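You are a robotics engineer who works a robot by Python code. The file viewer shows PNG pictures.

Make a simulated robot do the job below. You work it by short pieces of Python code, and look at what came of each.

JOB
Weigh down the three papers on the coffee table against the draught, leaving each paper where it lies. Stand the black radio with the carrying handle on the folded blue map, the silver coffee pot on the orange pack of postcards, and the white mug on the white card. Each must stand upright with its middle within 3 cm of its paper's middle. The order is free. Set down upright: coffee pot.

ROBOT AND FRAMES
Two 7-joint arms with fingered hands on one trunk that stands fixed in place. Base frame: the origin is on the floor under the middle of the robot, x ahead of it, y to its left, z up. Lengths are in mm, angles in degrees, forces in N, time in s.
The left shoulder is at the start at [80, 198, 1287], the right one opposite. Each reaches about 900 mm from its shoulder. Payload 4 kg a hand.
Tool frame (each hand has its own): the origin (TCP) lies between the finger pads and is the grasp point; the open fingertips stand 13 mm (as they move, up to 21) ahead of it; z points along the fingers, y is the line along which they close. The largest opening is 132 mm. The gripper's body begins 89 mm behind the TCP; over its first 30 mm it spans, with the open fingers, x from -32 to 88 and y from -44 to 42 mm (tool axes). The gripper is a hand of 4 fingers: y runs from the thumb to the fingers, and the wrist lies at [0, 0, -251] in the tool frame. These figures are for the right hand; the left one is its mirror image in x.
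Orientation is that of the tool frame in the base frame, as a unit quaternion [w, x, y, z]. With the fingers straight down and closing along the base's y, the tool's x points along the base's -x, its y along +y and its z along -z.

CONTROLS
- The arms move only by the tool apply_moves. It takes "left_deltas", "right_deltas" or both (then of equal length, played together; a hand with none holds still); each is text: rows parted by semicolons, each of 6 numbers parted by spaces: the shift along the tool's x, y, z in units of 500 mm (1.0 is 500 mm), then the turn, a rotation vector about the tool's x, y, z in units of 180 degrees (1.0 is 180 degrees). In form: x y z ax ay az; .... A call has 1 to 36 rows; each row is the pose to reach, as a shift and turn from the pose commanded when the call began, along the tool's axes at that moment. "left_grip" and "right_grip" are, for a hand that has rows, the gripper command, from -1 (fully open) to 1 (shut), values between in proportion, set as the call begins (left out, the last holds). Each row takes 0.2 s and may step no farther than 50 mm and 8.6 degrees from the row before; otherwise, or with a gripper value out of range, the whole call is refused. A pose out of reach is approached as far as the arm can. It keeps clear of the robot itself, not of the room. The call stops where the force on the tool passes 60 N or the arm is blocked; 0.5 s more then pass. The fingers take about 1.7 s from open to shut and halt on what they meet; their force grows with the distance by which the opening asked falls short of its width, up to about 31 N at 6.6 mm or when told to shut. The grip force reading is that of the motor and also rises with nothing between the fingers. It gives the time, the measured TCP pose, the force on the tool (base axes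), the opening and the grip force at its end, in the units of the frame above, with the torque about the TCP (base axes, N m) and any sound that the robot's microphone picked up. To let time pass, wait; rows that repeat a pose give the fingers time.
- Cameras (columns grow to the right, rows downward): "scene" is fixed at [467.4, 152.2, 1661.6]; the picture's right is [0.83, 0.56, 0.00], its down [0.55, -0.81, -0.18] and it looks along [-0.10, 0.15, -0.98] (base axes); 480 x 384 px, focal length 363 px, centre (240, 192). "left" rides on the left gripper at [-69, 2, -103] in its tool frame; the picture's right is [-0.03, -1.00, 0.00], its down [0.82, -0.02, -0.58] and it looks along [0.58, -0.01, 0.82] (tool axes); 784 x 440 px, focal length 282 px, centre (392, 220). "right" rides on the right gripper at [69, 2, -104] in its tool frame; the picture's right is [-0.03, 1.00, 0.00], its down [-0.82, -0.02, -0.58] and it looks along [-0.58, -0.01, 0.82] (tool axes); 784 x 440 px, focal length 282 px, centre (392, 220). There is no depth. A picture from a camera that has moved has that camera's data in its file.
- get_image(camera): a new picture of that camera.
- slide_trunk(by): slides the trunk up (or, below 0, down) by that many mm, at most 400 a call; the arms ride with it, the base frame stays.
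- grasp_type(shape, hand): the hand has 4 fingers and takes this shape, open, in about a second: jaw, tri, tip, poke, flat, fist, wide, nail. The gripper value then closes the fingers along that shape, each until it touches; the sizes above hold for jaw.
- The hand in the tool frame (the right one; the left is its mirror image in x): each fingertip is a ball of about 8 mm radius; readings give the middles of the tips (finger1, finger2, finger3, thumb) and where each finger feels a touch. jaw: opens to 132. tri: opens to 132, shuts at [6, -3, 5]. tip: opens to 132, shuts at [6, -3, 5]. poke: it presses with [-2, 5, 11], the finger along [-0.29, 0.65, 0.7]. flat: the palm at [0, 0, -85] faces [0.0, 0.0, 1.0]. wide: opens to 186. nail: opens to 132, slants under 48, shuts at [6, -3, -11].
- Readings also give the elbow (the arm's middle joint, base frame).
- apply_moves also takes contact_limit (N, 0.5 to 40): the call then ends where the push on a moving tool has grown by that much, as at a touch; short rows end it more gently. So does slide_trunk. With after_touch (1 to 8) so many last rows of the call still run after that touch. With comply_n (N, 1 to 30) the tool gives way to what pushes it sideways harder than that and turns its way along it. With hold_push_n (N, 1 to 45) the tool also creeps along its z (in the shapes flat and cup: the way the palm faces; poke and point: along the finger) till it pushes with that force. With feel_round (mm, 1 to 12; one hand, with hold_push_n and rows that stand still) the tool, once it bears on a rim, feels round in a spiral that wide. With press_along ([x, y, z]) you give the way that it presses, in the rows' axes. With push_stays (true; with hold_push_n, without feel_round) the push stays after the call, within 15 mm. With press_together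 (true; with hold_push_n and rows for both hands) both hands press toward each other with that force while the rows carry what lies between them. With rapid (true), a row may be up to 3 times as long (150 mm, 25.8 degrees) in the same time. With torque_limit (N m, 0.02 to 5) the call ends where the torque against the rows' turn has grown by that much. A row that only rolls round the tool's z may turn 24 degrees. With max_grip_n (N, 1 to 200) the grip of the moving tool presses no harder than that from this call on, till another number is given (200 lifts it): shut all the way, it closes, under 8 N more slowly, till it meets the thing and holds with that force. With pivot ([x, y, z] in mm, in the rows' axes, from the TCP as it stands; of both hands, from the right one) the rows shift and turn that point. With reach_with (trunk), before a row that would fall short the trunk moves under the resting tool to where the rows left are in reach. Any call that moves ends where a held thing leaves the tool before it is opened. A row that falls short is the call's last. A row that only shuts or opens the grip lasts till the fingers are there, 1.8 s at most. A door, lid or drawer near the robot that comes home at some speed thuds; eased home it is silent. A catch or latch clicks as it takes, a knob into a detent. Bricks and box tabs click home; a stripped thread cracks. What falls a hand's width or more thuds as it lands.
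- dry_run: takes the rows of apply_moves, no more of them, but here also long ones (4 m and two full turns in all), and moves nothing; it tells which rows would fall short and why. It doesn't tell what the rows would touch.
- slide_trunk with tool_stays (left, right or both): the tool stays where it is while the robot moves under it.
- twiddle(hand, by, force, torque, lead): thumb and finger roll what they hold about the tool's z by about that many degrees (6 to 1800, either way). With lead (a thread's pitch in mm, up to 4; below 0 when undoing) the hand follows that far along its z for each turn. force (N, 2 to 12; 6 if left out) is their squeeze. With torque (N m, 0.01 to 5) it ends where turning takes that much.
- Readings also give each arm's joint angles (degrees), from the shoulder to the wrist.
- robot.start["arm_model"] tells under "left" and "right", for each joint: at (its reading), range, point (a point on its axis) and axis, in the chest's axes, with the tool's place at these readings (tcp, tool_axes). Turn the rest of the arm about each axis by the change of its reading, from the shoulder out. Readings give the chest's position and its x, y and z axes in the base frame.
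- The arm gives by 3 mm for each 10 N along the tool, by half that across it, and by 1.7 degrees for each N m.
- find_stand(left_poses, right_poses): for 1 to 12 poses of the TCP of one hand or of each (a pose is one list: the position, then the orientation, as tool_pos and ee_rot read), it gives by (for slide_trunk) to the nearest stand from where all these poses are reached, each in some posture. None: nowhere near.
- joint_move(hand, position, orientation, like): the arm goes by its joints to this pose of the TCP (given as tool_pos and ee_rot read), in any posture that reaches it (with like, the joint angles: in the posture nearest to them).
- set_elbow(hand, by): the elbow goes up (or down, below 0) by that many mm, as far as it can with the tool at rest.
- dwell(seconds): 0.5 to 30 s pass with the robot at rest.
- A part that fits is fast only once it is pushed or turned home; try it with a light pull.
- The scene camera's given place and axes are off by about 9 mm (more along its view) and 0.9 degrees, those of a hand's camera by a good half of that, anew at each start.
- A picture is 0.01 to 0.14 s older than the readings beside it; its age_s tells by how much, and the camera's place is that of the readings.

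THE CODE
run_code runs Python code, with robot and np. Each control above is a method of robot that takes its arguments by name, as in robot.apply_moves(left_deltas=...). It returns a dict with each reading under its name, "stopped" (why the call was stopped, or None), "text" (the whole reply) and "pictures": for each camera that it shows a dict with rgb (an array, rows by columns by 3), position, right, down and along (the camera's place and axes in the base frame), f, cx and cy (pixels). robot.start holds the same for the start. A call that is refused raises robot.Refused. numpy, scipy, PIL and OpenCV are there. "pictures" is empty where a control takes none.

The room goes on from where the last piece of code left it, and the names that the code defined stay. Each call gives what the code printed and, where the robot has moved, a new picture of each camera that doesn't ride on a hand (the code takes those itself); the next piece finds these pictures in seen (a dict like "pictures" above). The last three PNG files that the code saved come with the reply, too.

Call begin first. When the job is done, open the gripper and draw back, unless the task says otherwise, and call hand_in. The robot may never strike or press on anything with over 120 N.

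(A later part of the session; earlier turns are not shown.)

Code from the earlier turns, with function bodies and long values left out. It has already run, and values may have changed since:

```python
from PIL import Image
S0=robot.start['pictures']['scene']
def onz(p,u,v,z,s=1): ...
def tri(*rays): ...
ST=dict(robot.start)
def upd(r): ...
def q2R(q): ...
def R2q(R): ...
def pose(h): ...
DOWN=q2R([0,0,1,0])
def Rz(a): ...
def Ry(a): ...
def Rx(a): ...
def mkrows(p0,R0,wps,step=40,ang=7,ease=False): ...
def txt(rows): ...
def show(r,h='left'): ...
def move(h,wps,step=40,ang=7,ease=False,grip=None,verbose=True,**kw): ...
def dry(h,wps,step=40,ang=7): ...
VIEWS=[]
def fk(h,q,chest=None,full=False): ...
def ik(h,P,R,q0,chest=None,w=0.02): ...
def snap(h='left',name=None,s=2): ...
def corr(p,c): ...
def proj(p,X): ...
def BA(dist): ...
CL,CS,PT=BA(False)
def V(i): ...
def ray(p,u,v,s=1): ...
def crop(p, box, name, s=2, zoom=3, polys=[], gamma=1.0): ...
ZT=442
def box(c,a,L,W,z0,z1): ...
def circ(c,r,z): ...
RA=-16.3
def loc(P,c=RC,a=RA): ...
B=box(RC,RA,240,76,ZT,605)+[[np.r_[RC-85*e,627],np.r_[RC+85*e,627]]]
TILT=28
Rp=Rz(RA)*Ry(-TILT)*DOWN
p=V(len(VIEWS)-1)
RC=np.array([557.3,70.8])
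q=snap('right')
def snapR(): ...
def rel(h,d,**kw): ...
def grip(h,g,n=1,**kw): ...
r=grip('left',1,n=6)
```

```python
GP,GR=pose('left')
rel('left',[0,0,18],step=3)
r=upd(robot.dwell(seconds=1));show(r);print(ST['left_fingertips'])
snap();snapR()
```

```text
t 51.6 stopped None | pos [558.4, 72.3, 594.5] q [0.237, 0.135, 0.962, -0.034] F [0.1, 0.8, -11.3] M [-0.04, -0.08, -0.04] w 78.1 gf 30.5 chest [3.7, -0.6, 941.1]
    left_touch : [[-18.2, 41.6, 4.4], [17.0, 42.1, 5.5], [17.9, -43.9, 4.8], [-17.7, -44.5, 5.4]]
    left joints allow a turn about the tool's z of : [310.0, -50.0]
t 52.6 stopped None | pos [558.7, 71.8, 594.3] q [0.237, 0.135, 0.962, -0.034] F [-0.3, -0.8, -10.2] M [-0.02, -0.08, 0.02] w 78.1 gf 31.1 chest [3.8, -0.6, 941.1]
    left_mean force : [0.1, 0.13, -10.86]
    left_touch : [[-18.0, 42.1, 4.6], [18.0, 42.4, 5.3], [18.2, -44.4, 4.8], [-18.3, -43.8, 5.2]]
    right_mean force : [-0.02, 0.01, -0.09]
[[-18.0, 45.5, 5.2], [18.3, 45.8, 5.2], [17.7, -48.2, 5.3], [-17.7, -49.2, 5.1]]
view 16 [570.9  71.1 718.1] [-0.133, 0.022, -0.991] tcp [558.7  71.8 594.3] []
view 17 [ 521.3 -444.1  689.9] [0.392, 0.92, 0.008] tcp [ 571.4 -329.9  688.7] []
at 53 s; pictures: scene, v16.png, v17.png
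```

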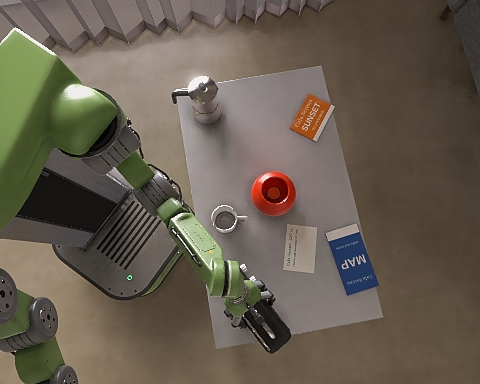

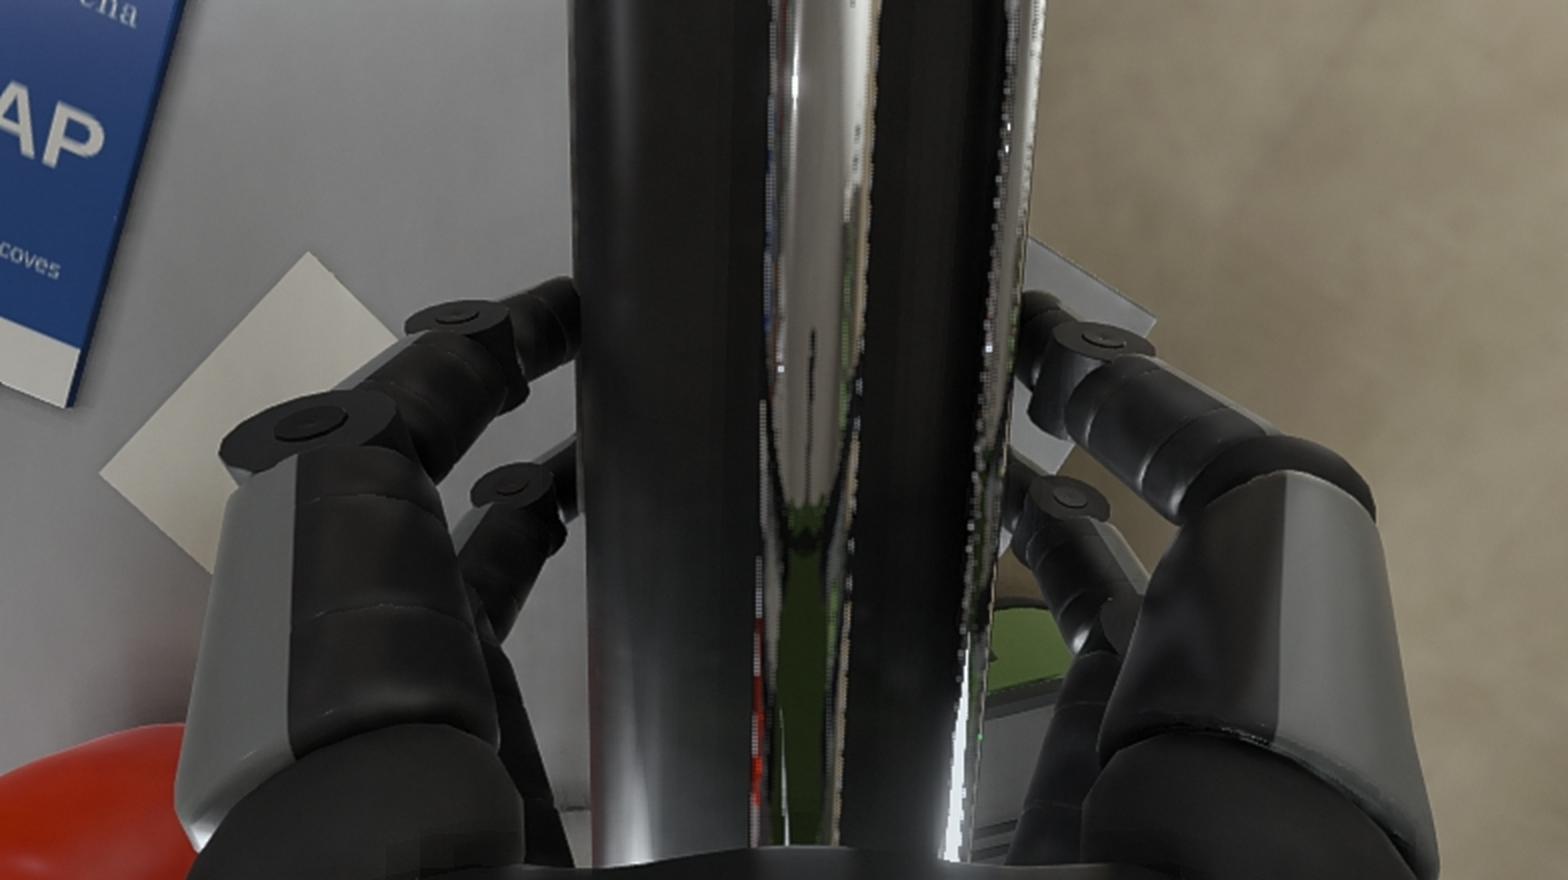

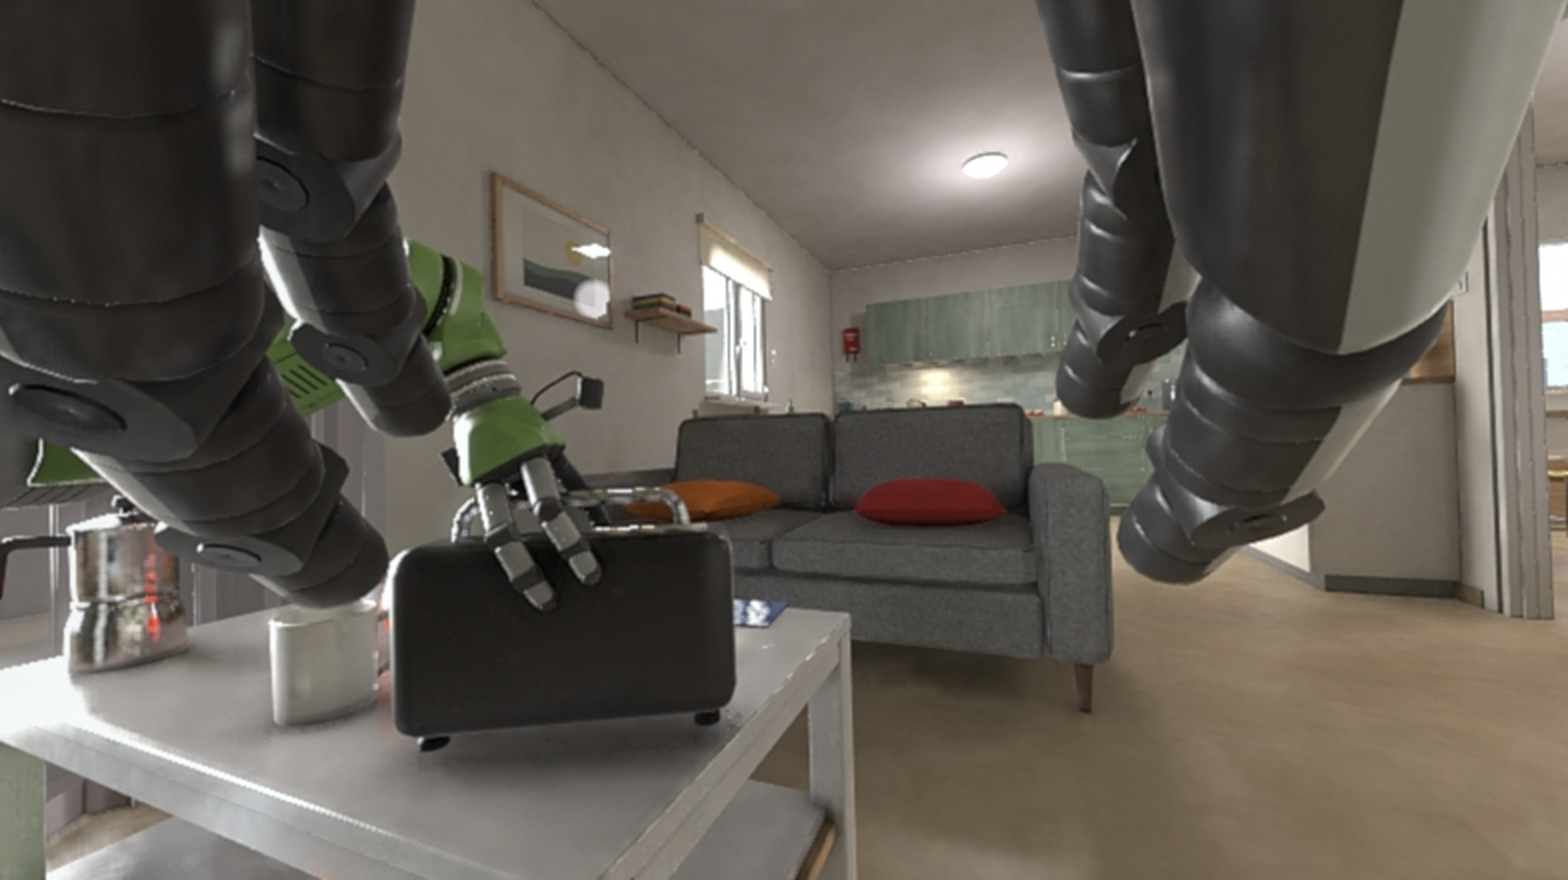

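```python
MAPC=np.array([751.2,373.3]);MAPA=-38.2
Rq=Rz(MAPA-RA)*GR
TQ=MAPC+Rz(MAPA-RA).apply(GP-np.r_[RC,0])[:2];print(TQ)
dry('left',[([560,72,632],GR),([*TQ,632],Rq),([*TQ,578],Rq)],step=20)
move('left',[([560,72,632],GR)],step=8)
move('left',[([*TQ,632],Rq)],step=18,ease=True)
r=upd(robot.dwell(seconds=0.6));show(r);print(ST['left_joint angles'])
snap();snapR()
```

```text
[750.7 373.8]
every row is in reach
left fingertips at the last pose, as now bent (base frame): [[793.0, 398.0, 585.0], [768.0, 418.0, 569.0], [710.0, 343.0, 568.0], [735.0, 323.0, 585.0]]
t 54.1 stopped None | pos [559.4, 70.3, 631.3] q [0.237, 0.135, 0.962, -0.034] F [0.0, 0.4, -10.9] M [-0.04, -0.07, 0.0] w 78.1 gf 31.2 chest [3.8, -0.6, 941.1]
    left_touch : [[-18.2, 42.4, 4.9], [18.1, 41.7, 5.0], [18.2, -43.4, 5.3], [-17.7, -44.4, 5.4]]
    left joints allow a turn about the tool's z of : [320.0, -50.0]
t 61.4 stopped None | pos [750.8, 375.4, 636.5] q [0.222, 0.317, 0.919, -0.076] F [-0.4, 1.0, -9.8] M [-0.04, -0.07, -0.01] w 78.0 gf 31.3 chest [4.2, 1.2, 936.4]
    left_touch : [[-18.1, 41.1, 5.4], [18.0, 41.9, 5.2], [18.1, -44.0, 4.6], [-17.8, -43.8, 5.5]]
    left joints allow a turn about the tool's z of : [230.0, -120.0]
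t 62.0 stopped None | pos [750.8, 375.5, 636.2] q [0.222, 0.317, 0.919, -0.076] F [0.2, 0.1, -11.0] M [-0.05, -0.05, 0.01] w 78.0 gf 31.4 chest [4.2, 1.2, 936.4]
    left_mean force : [0.02, 0.23, -10.57]
    left_touch : [[-17.7, 41.4, 5.3], [18.0, 40.9, 4.9], [18.3, -43.6, 4.7], [-18.4, -44.6, 5.1]]
    right_mean force : [-0.16, -0.39, 0.02]
[23.3, 61.4, 18.5, 17.3, 54.9, -100.6, 59.9]
view 18 [762.9 366.7 761. ] [-0.121, 0.076, -0.99] tcp [750.8 375.5 636.2] []
view 19 [ 522.5 -442.2  690.4] [0.392, 0.92, 0.006] tcp [ 570.8 -329.1  688.6] []
at 62 s; pictures: scene, v18.png, v19.png
```

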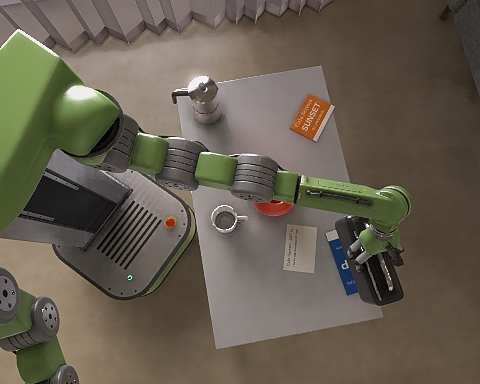

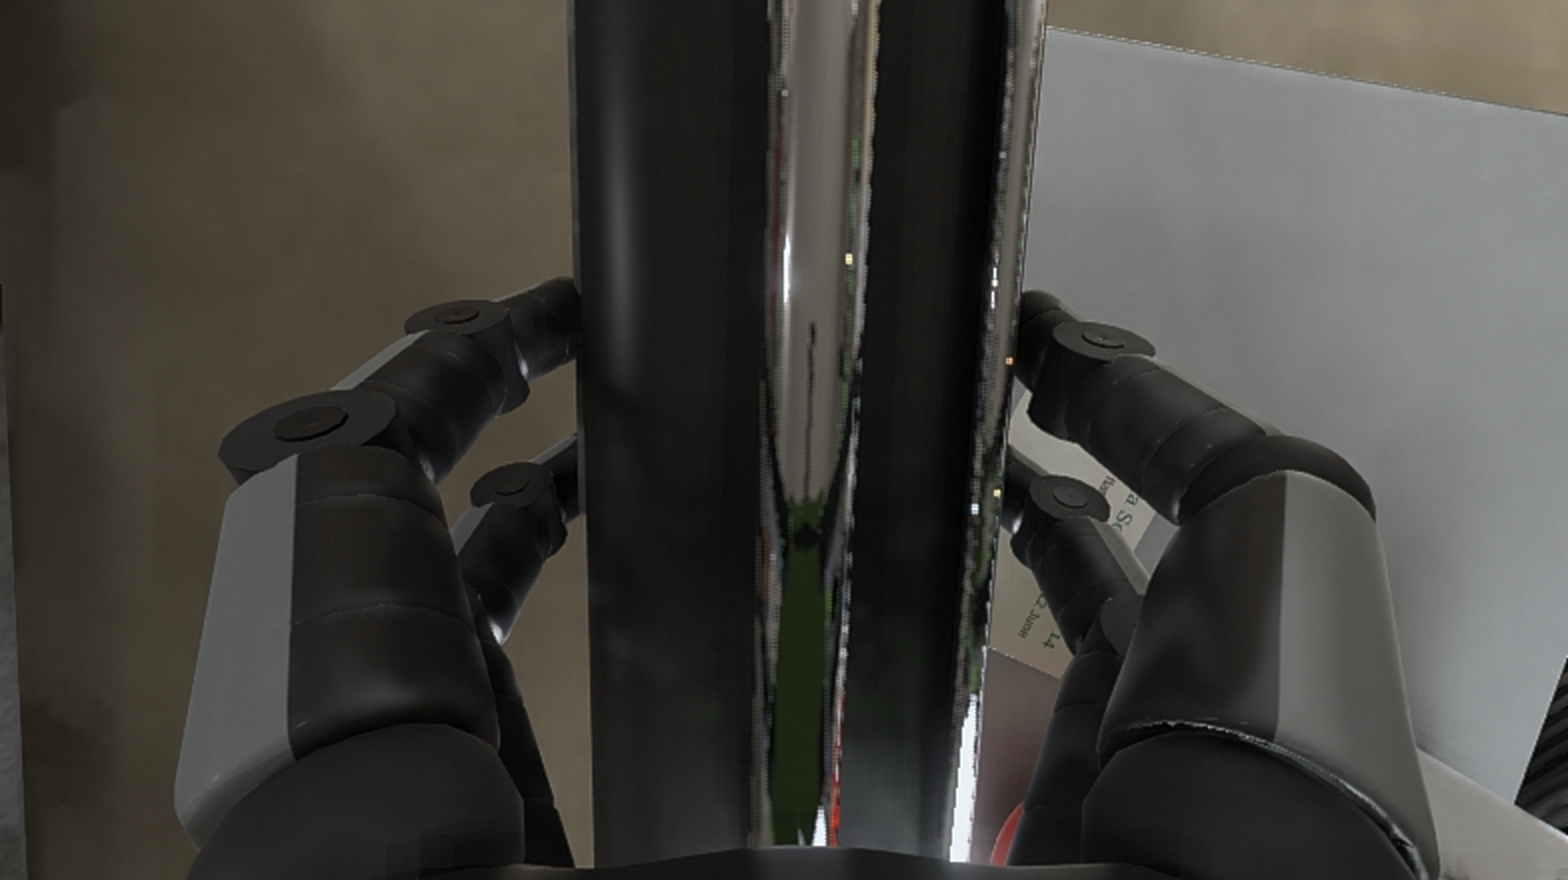

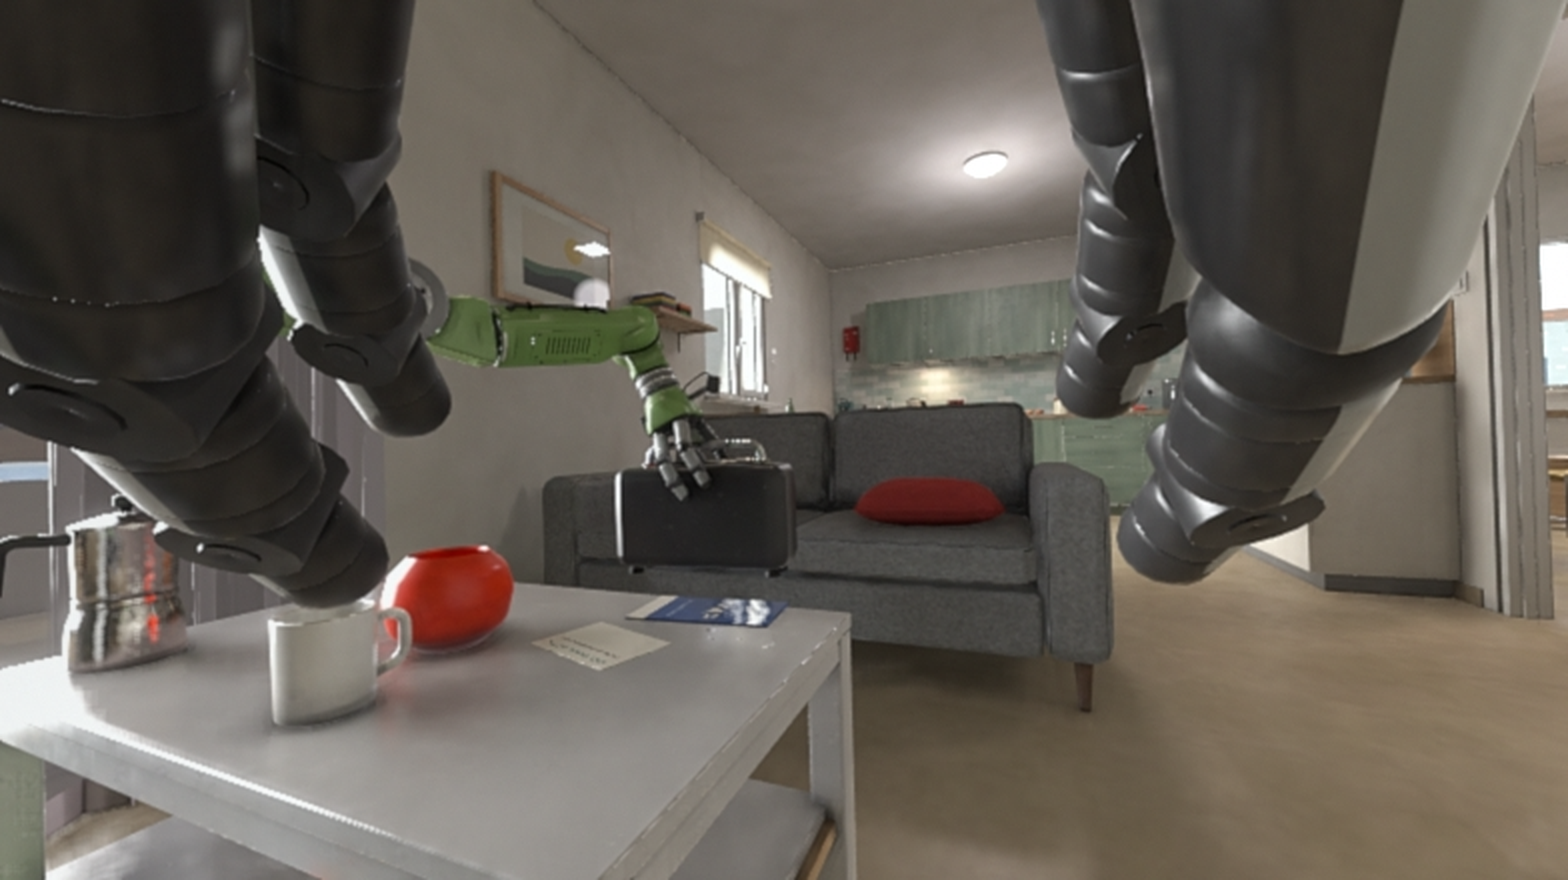

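```python
move('left',[([*TQ,592],Rq)],step=8)
r=upd(robot.dwell(seconds=0.6));show(r);print(ST['left_joint angles'])
q=snapR()
im=q['rgb'][::-1,::-1][210:330,290:430]
Image.fromarray((255*(im/255.)**0.7).astype(np.uint8)).resize((1400,1200),Image.BICUBIC).save('a.png')
```

```text
t 63.7 stopped None | pos [751.4, 371.9, 593.1] q [0.228, 0.313, 0.919, -0.077] F [-0.2, -0.8, -11.0] M [-0.05, -0.03, -0.03] w 78.0 gf 31.5 chest [4.1, 1.2, 936.4]
    left_touch : [[-16.8, 41.7, 5.2], [18.1, 42.6, 5.1], [18.2, -43.3, 4.3], [-18.3, -44.0, 5.6]]
    left joints allow a turn about the tool's z of : [230.0, -120.0]
t 64.3 stopped None | pos [751.4, 372.0, 593.0] q [0.227, 0.312, 0.919, -0.077] F [0.0, 0.5, -11.2] M [-0.06, -0.03, 0.0] w 78.0 gf 30.7 chest [4.2, 1.2, 936.4]
    left_mean force : [0.13, 0.13, -10.63]
    left_touch : [[-18.5, 42.6, 5.3], [17.2, 42.1, 5.0], [18.1, -44.2, 4.6], [-17.9, -44.5, 4.8]]
    right_mean force : [0.15, 0.26, -0.03]
[23.2, 61.4, 12.6, 18.1, 52.8, -93.8, 55.3]
view 20 [ 522.6 -442.2  690.3] [0.392, 0.92, 0.006] tcp [ 570.8 -329.1  688.5] []
at 64 s; pictures: scene, v20.png, a.png
```

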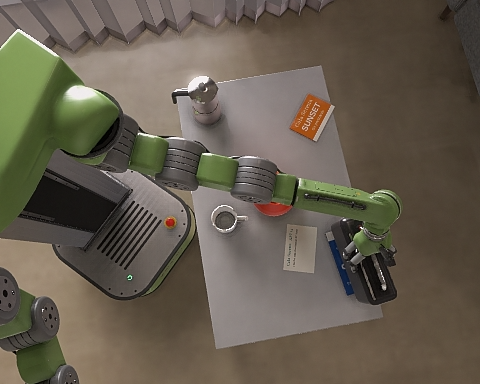

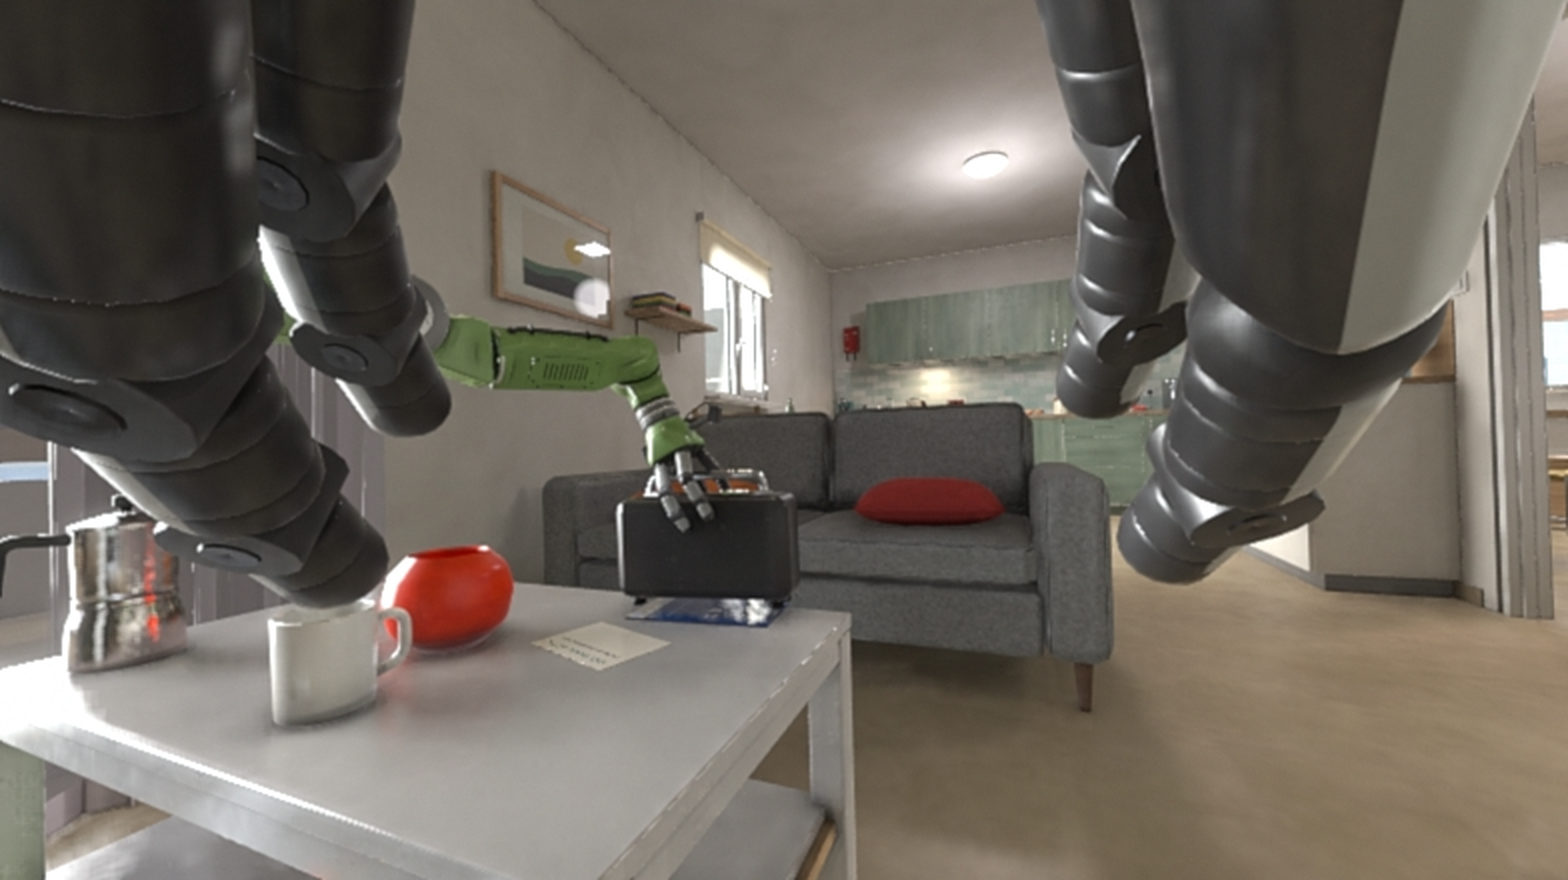

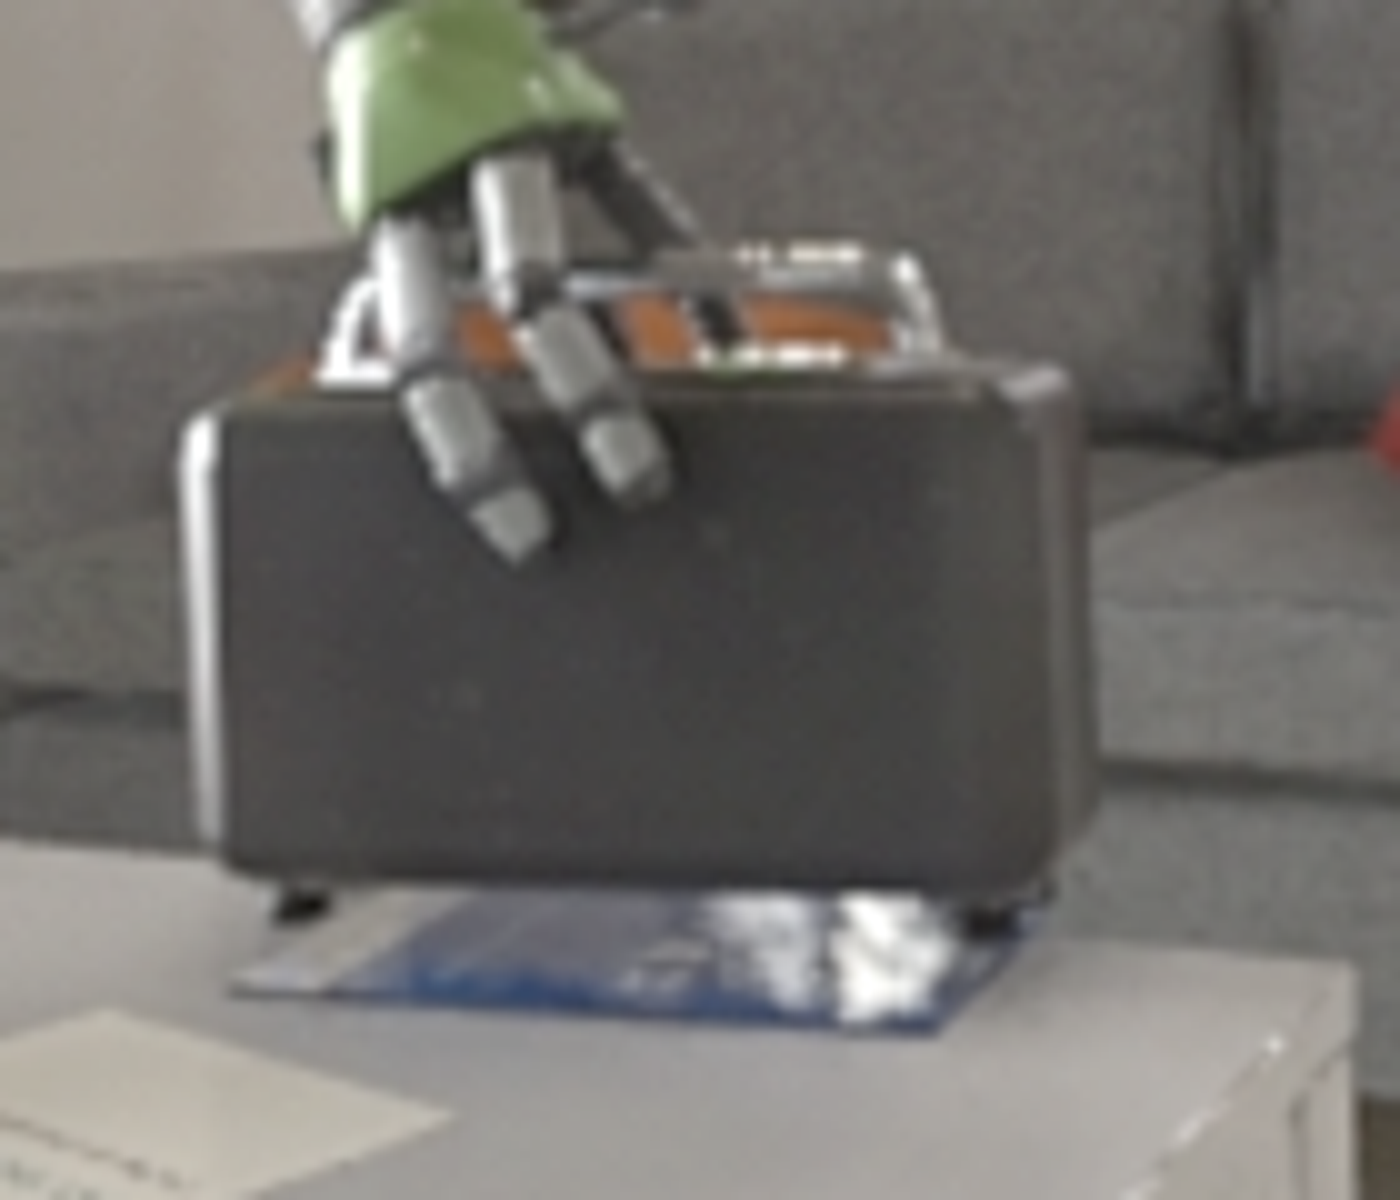

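```python
p,R=pose('left')
tq=p[:2]+np.array([-4.3,3.0])
move('left',[([*tq,590],Rq)],step=3)
rel('left',[0,0,-16],step=1.5,contact_limit=5)
r=upd(robot.dwell(seconds=0.6));show(r)
def zoomR(box,name='a.png',k=10):
    q=snap('right',name='tmp.png');x0,y0,x1,y1=box
    im=q['rgb'][::-1,::-1][y0:y1,x0:x1]
    Image.fromarray((255*(im/255.)**0.7).astype(np.uint8)).resize(((x1-x0)*k,(y1-y0)*k),Image.BICUBIC).save(name)
    import os;os.remove('tmp.png')
zoomR((290,230,430,330))
```

```text
t 65.4 stopped None | pos [746.0, 376.7, 589.8] q [0.227, 0.315, 0.918, -0.079] F [0.1, -0.3, -10.9] M [-0.05, -0.06, -0.02] w 78.0 gf 31.0 chest [4.2, 1.3, 936.4]
    left_touch : [[-18.1, 41.9, 5.1], [17.6, 42.2, 4.7], [17.9, -44.2, 5.0], [-18.1, -43.7, 4.8]]
    left joints allow a turn about the tool's z of : [230.0, -120.0]
t 67.6 stopped stopped in row 9 (left hand): the force on the tool changed by as much as was asked; the commanded pose now lies on the row's line, as far along as the tool got | pos [747.0, 375.0, 582.7] q [0.223, 0.318, 0.918, -0.077] F [0.6, -0.6, -7.2] M [0.09, 0.02, -0.05] w 78.0 gf 31.4 chest [3.8, 0.9, 936.4]
    left_touch : [[-17.9, 42.3, 4.9], [18.1, 42.3, 4.9], [17.8, -43.9, 5.1], [-17.1, -44.4, 5.8]]
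    left joints allow a turn about the tool's z of : [230.0, -120.0]
    stopped in row 9 (left hand) : the force on the tool changed by as much as was asked; the commanded pose now lies on the row's line, as far along as the tool got
t 68.2 stopped None | pos [747.0, 375.0, 582.7] q [0.223, 0.318, 0.918, -0.077] F [0.8, 0.4, -6.8] M [0.09, 0.05, -0.05] w 78.0 gf 30.8 chest [3.8, 0.9, 936.4]
    left_mean force : [0.63, -0.73, -6.95]
    left_touch : [[-18.1, 41.5, 5.6], [18.4, 42.0, 5.2], [18.5, -44.7, 4.7], [-17.9, -43.8, 4.9]]
    right_mean force : [0.18, 0.44, -0.2]
view 21 [ 522.3 -442.   690.1] [0.392, 0.92, 0.007] tcp [ 570.6 -328.8  688.4] []
at 68 s; pictures: scene, a.png
```

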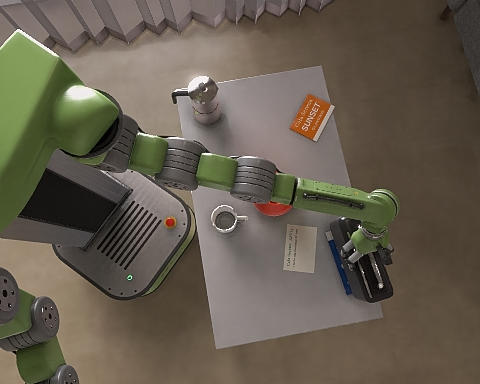

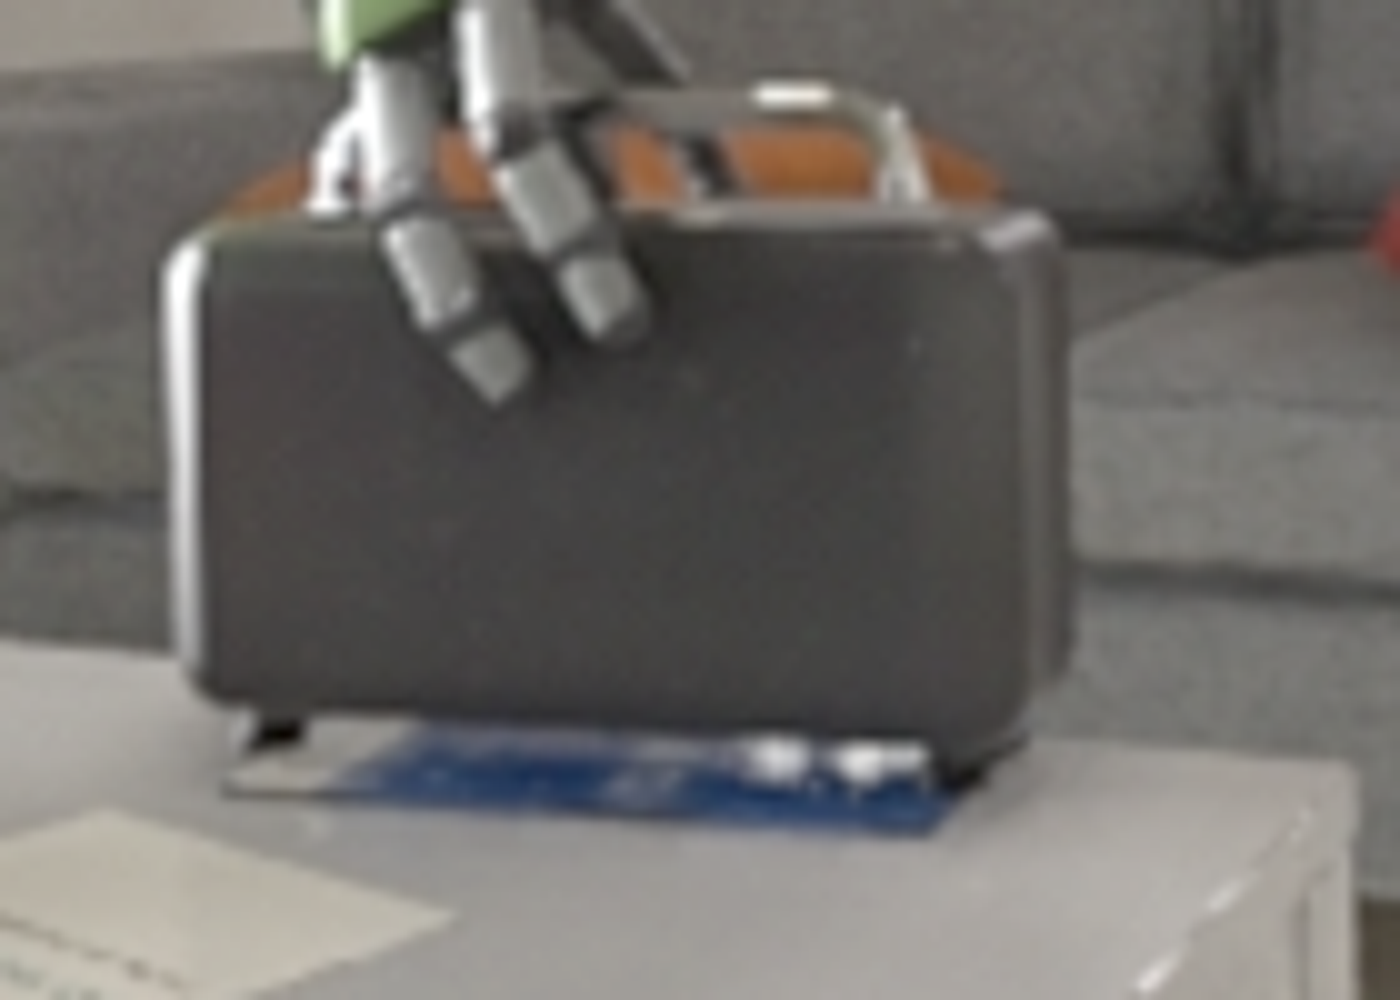

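```python
for i in range(4):
    rel('left',[0,0,-1.2],step=1,verbose=False)
    r=upd(robot.dwell(seconds=0.5));print(r['left_tool_pos'],r['left_mean force'],r['left_moment'])
    if r['left_mean force'][2]>-1.2:break
```

```text
[747.4, 375.4, 582.7] [-0.36, -1.02, -5.66] [0.04, 0.08, -0.01]
[747.2, 375.2, 582.6] [0.11, -1.28, -3.38] [0.11, 0.04, -0.03]
[747.2, 375.3, 582.5] [1.57, -2.52, 0.38] [0.05, 0.09, -0.02]
at 71 s; pictures: scene
```

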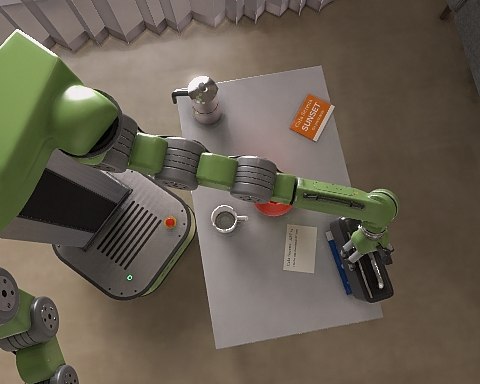

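```python
grip('left',-0.6,n=2)
grip('left',-1,n=2)
p,R=pose('left')
move('left',[(p+[0,0,60],R)],step=10,contact_limit=5)
move('left',[(p+[-10,-5,140],R)],step=20)
upd(robot.dwell(seconds=0.5))
snap();zoomR((290,230,430,330))
```

```text
t 75.1 stopped None | pos [744.4, 376.2, 580.2] q [0.224, 0.318, 0.918, -0.08] F [0.1, 0.4, 0.4] M [-0.01, -0.03, -0.02] w 102.5 gf 0.0 chest [2.9, 0.2, 936.0]
    left_mean force : [-0.06, 0.16, -1.58]
    right_mean force : [0.01, -0.05, -0.08]
    left joints allow a turn about the tool's z of : [230.0, -120.0]
[[-18.2, 61.1, 4.7], [18.4, 59.9, 5.7], [18.4, -60.9, 5.3], [-17.5, -61.2, 4.1]]
t 76.2 stopped None | pos [743.5, 376.1, 580.4] q [0.224, 0.318, 0.918, -0.08] F [-0.3, 0.3, -0.9] M [0.0, 0.04, 0.01] w 132.2 gf 0.1 chest [2.9, 0.1, 936.0]
    left_mean force : [0.02, -0.12, 0.05]
    right_mean force : [-0.2, 0.21, 0.09]
    left joints allow a turn about the tool's z of : [230.0, -120.0]
[[-18.2, 74.0, 5.3], [18.4, 74.7, 5.7], [17.7, -75.0, 4.4], [-17.7, -74.3, 5.3]]
t 79.0 stopped None | pos [746.5, 375.3, 636.5] q [0.224, 0.318, 0.918, -0.079] F [0.3, 0.4, -0.5] M [-0.03, -0.03, 0.01] w 132.2 gf 0.0 chest [2.8, 0.1, 936.0]
    left joints allow a turn about the tool's z of : [230.0, -110.0]
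t 80.5 stopped None | pos [731.8, 370.8, 717.8] q [0.227, 0.317, 0.917, -0.081] F [-0.3, -0.2, 0.3] M [-0.05, -0.06, 0.01] w 132.2 gf 0.1 chest [2.1, 0.7, 932.2]
    left joints allow a turn about the tool's z of : [250.0, -100.0]
view 22 [743.6 365.4 843.4] [-0.112, 0.066, -0.992] tcp [732.  371.1 718. ] []
view 23 [ 521.2 -442.7  690.7] [0.39, 0.921, 0.008] tcp [ 570.  -329.3  689.4] []
at 81 s; pictures: scene, v22.png, a.png
```

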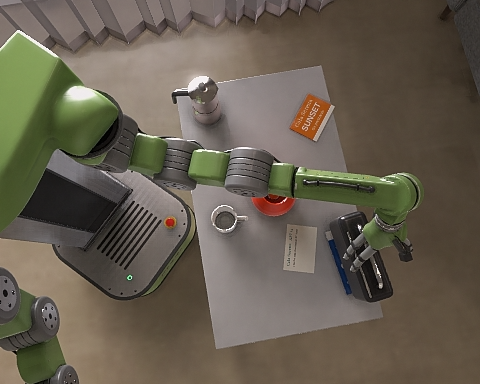

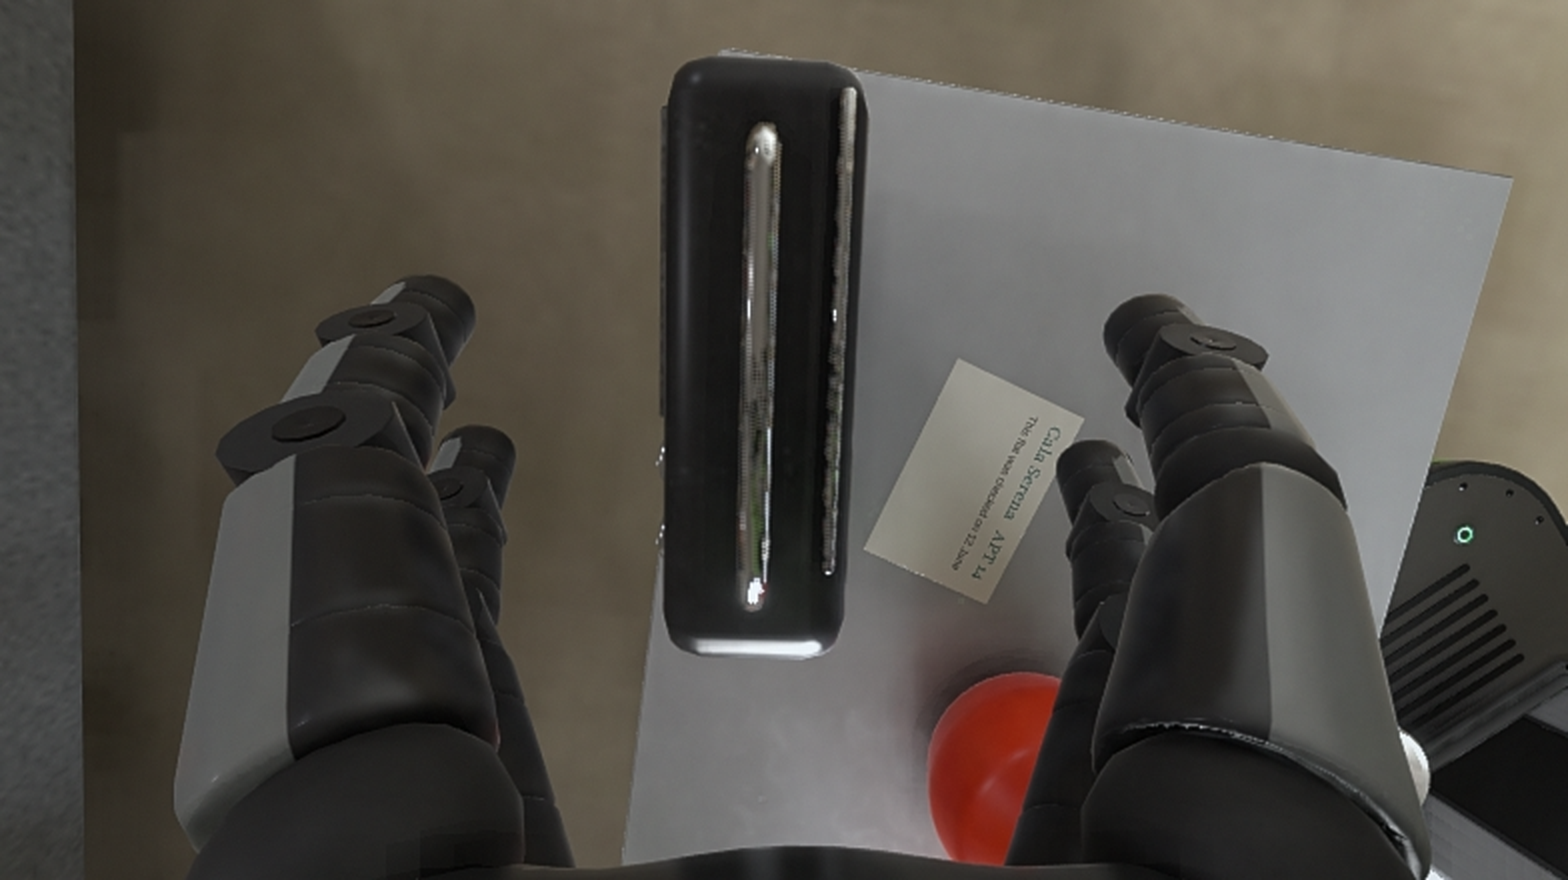

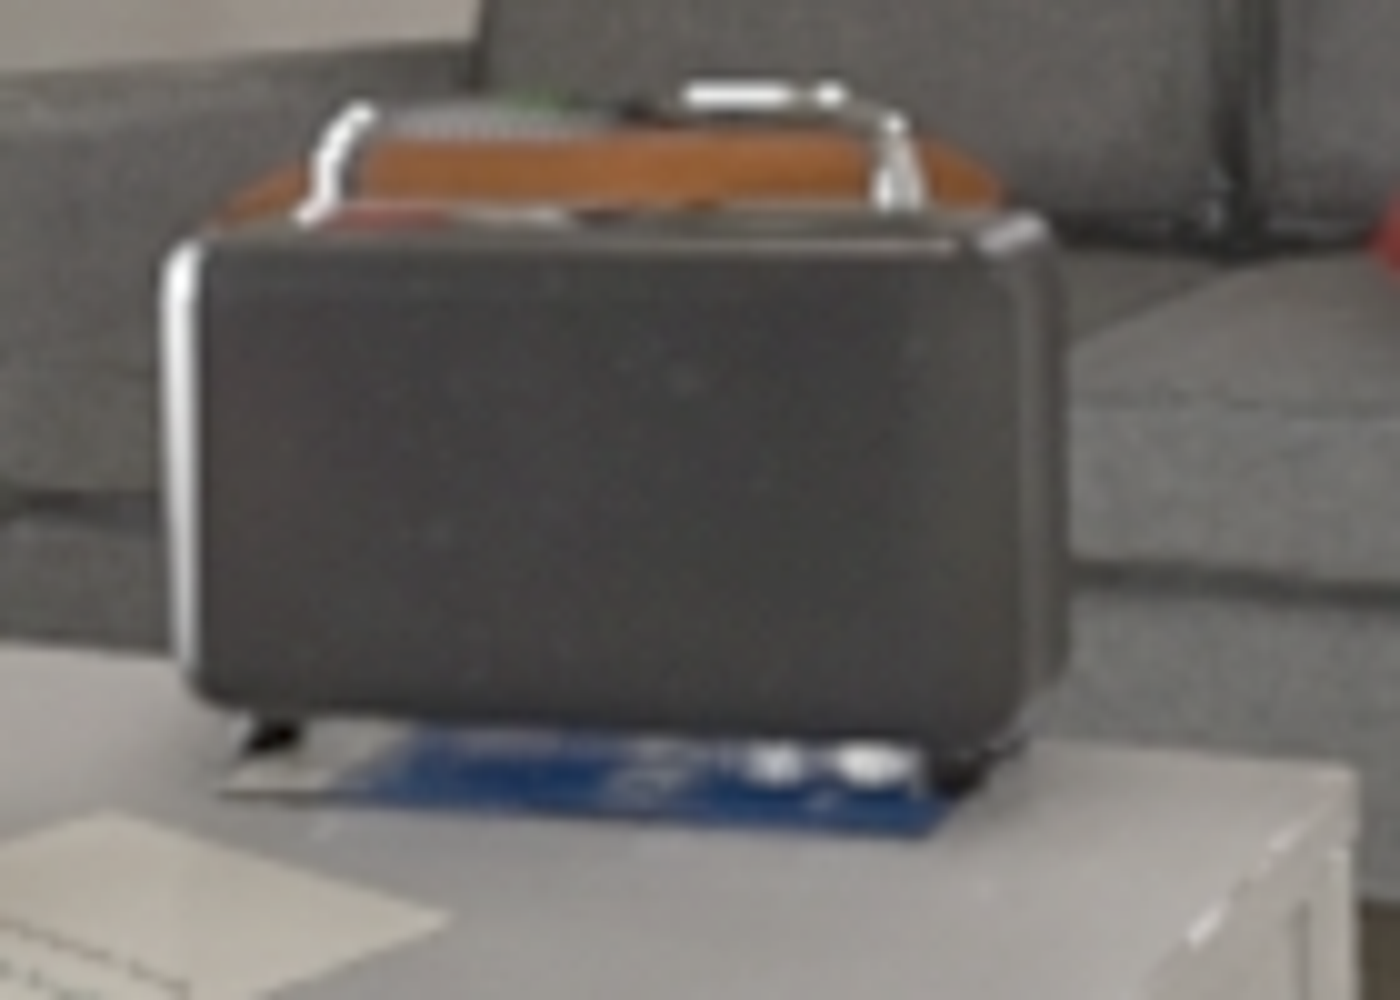

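```python
a_=onz(V(22),764,124,631,2);b_=onz(V(22),753,610,631,2);print('radio',(a_+b_)/2,np.degrees(np.arctan2(*(a_-b_)[1::-1])))
Cc=[onz(V(22),u,v,442.5,2) for u,v in((864,549),(986,603),(1084,417),(959,358))];print(np.array(Cc),np.mean(Cc,0))
print('mug handle',onz(V(0),880,18,500,2),onz(corr(S0,CS),742,655,500,3))
r=upd(robot.slide_trunk(by=100));show(r)
MC=np.array([338.7,238.7]);CARD=np.array([593.5,305.8])
Rm=Rz(35)*DOWN
dry('left',[([560,300,760],Rz(0)*Ry(-10)*DOWN),([*MC,640],Rm),([*MC,500],Rm),([*MC,540],Rm),([470,200,540],Rz(10)*DOWN),([*CARD,540],Rz(-15)*DOWN),([*CARD,498],Rz(-15)*DOWN)],step=50,ang=8)
for P,R in(([*MC,640],Rm),([*MC,500],Rm),([*CARD,500],Rz(-15)*DOWN)):
    q,ep,er=ik('left',np.array(P,float),R,ST['left_joint angles']);print(q,ep,er,fk('left',q,None,True)[2][2:6].round().tolist())
```

```text
radio [743.9 375.6 631. ] -38.53017614126056
[[600.5 395.2 442.5]
 [512.5 347.5 442.5]
 [584.5 214.1 442.5]
 [672.  261.8 442.5]] [592.4 304.6 442.5]
mug handle [393.9 284.3 500. ] [396.2 281.6 500. ]
t 83.0 stopped None | pos [732.3, 370.7, 818.5] q [0.228, 0.317, 0.917, -0.081] F [-0.4, -0.5, 0.3] M [0.02, -0.01, -0.02] w 132.2 gf 0.2 chest [4.6, 0.5, 1033.0]
left hand would fall short: row 10, 11, 12, 13, 14 (row 10: the arm would meet the robot's body; short by 9.0 mm and 1.0 degrees; another posture of the arm reaches the last pose; with reach_with the robot looks for a place from which the rows are in reach)
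left fingertips at the last pose, as now bent (base frame): [[629.0, 375.0, 494.0], [595.0, 385.0, 494.0], [556.0, 240.0, 494.0], [591.0, 232.0, 493.0]]
[   9.   -63.8   91.1   81.5   54.  -140.1  170. ] 0.02848377694397041 0.004467063345009333 [[-66.0, 175.0, 959.0], [42.0, 192.0, 826.0], [145.0, 208.0, 824.0], [339.0, 239.0, 891.0]]
[   9.   -40.8   49.5   89.    41.5 -121.   157.5] 0.017939632212471905 0.0038016665556580695 [[-25.0, 181.0, 906.0], [35.0, 191.0, 745.0], [136.0, 206.0, 723.0], [339.0, 239.0, 751.0]]
[  11.9   21.5   33.8   30.    32.2 -103.2   95.3] 0.005685696584755103 0.0024460716113213366 [[143.0, 211.0, 877.0], [299.0, 244.0, 811.0], [391.0, 263.0, 768.0], [594.0, 306.0, 751.0]]
at 83 s; pictures: scene
```

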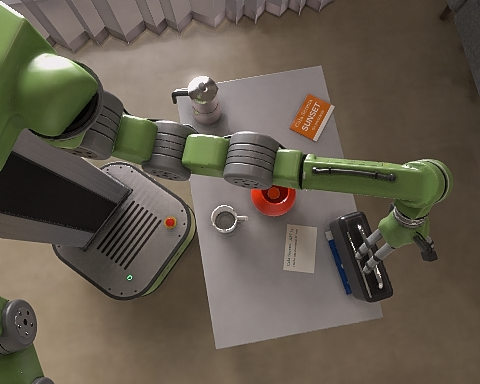

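```python
r=upd(robot.slide_trunk(by=110));show(r)
wps=[([560,280,780],Rz(0)*Ry(-10)*DOWN),([430,250,660],Rz(20)*DOWN),([*MC,625],Rm)]
r=dry('left',wps+[([*MC,600],Rm)],step=40)
if 'every row' in r['text']:
    move('left',wps,step=30);print(ST['left_joint angles'],ST['left_elbow'])
    upd(robot.dwell(seconds=0.5));snap(name='tmp.png');i=len(VIEWS)-1
    crop(V(i),(0,0,1568,880),'tmp.png',polys=[circ(MC,39,535.5),circ(MC,37,ZT)],zoom=1);snapR()
```

```text
t 85.2 stopped None | pos [731.9, 372.6, 928.2] q [0.228, 0.317, 0.917, -0.081] F [-1.3, -0.2, -0.2] M [0.05, 0.04, 0.03] w 132.2 gf 0.1 chest [3.8, 0.7, 1142.1]
every row is in reach
left fingertips at the last pose, as now bent (base frame): [[311.0, 310.0, 597.0], [281.0, 290.0, 597.0], [367.0, 167.0, 596.0], [396.0, 188.0, 596.0]]
t 89.6 stopped stopped in row 17 (left hand): the arm was blocked (arm near the robot's body); the commanded pose is now the measured one | pos [430.5, 250.7, 662.7] q [0.001, -0.175, 0.985, 0.003] F [0.8, 0.6, 0.4] M [-0.04, 0.0, 0.0] w 132.2 gf 0.0 chest [2.1, -1.0, 1121.2]
    left joints allow a turn about the tool's z of : [340.0, -20.0]
    stops so far : 1
    stopped in row 17 (left hand) : the arm was blocked (arm near the robot's body); the commanded pose is now the measured one
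[8.7, -31.3, 70.9, 65.5, 48.3, -132.5, 150.1] [128.2, 205.0, 871.5]
view 24 [495.5 277.4 766. ] [-0.534, -0.206, -0.82] tcp [430.2 250.7 663.1] []
view 25 [ 521.3 -443.7  900.7] [0.392, 0.92, 0.009] tcp [ 570.3 -329.3  899.5] []
at 90 s; pictures: scene, tmp.png, v25.png
```

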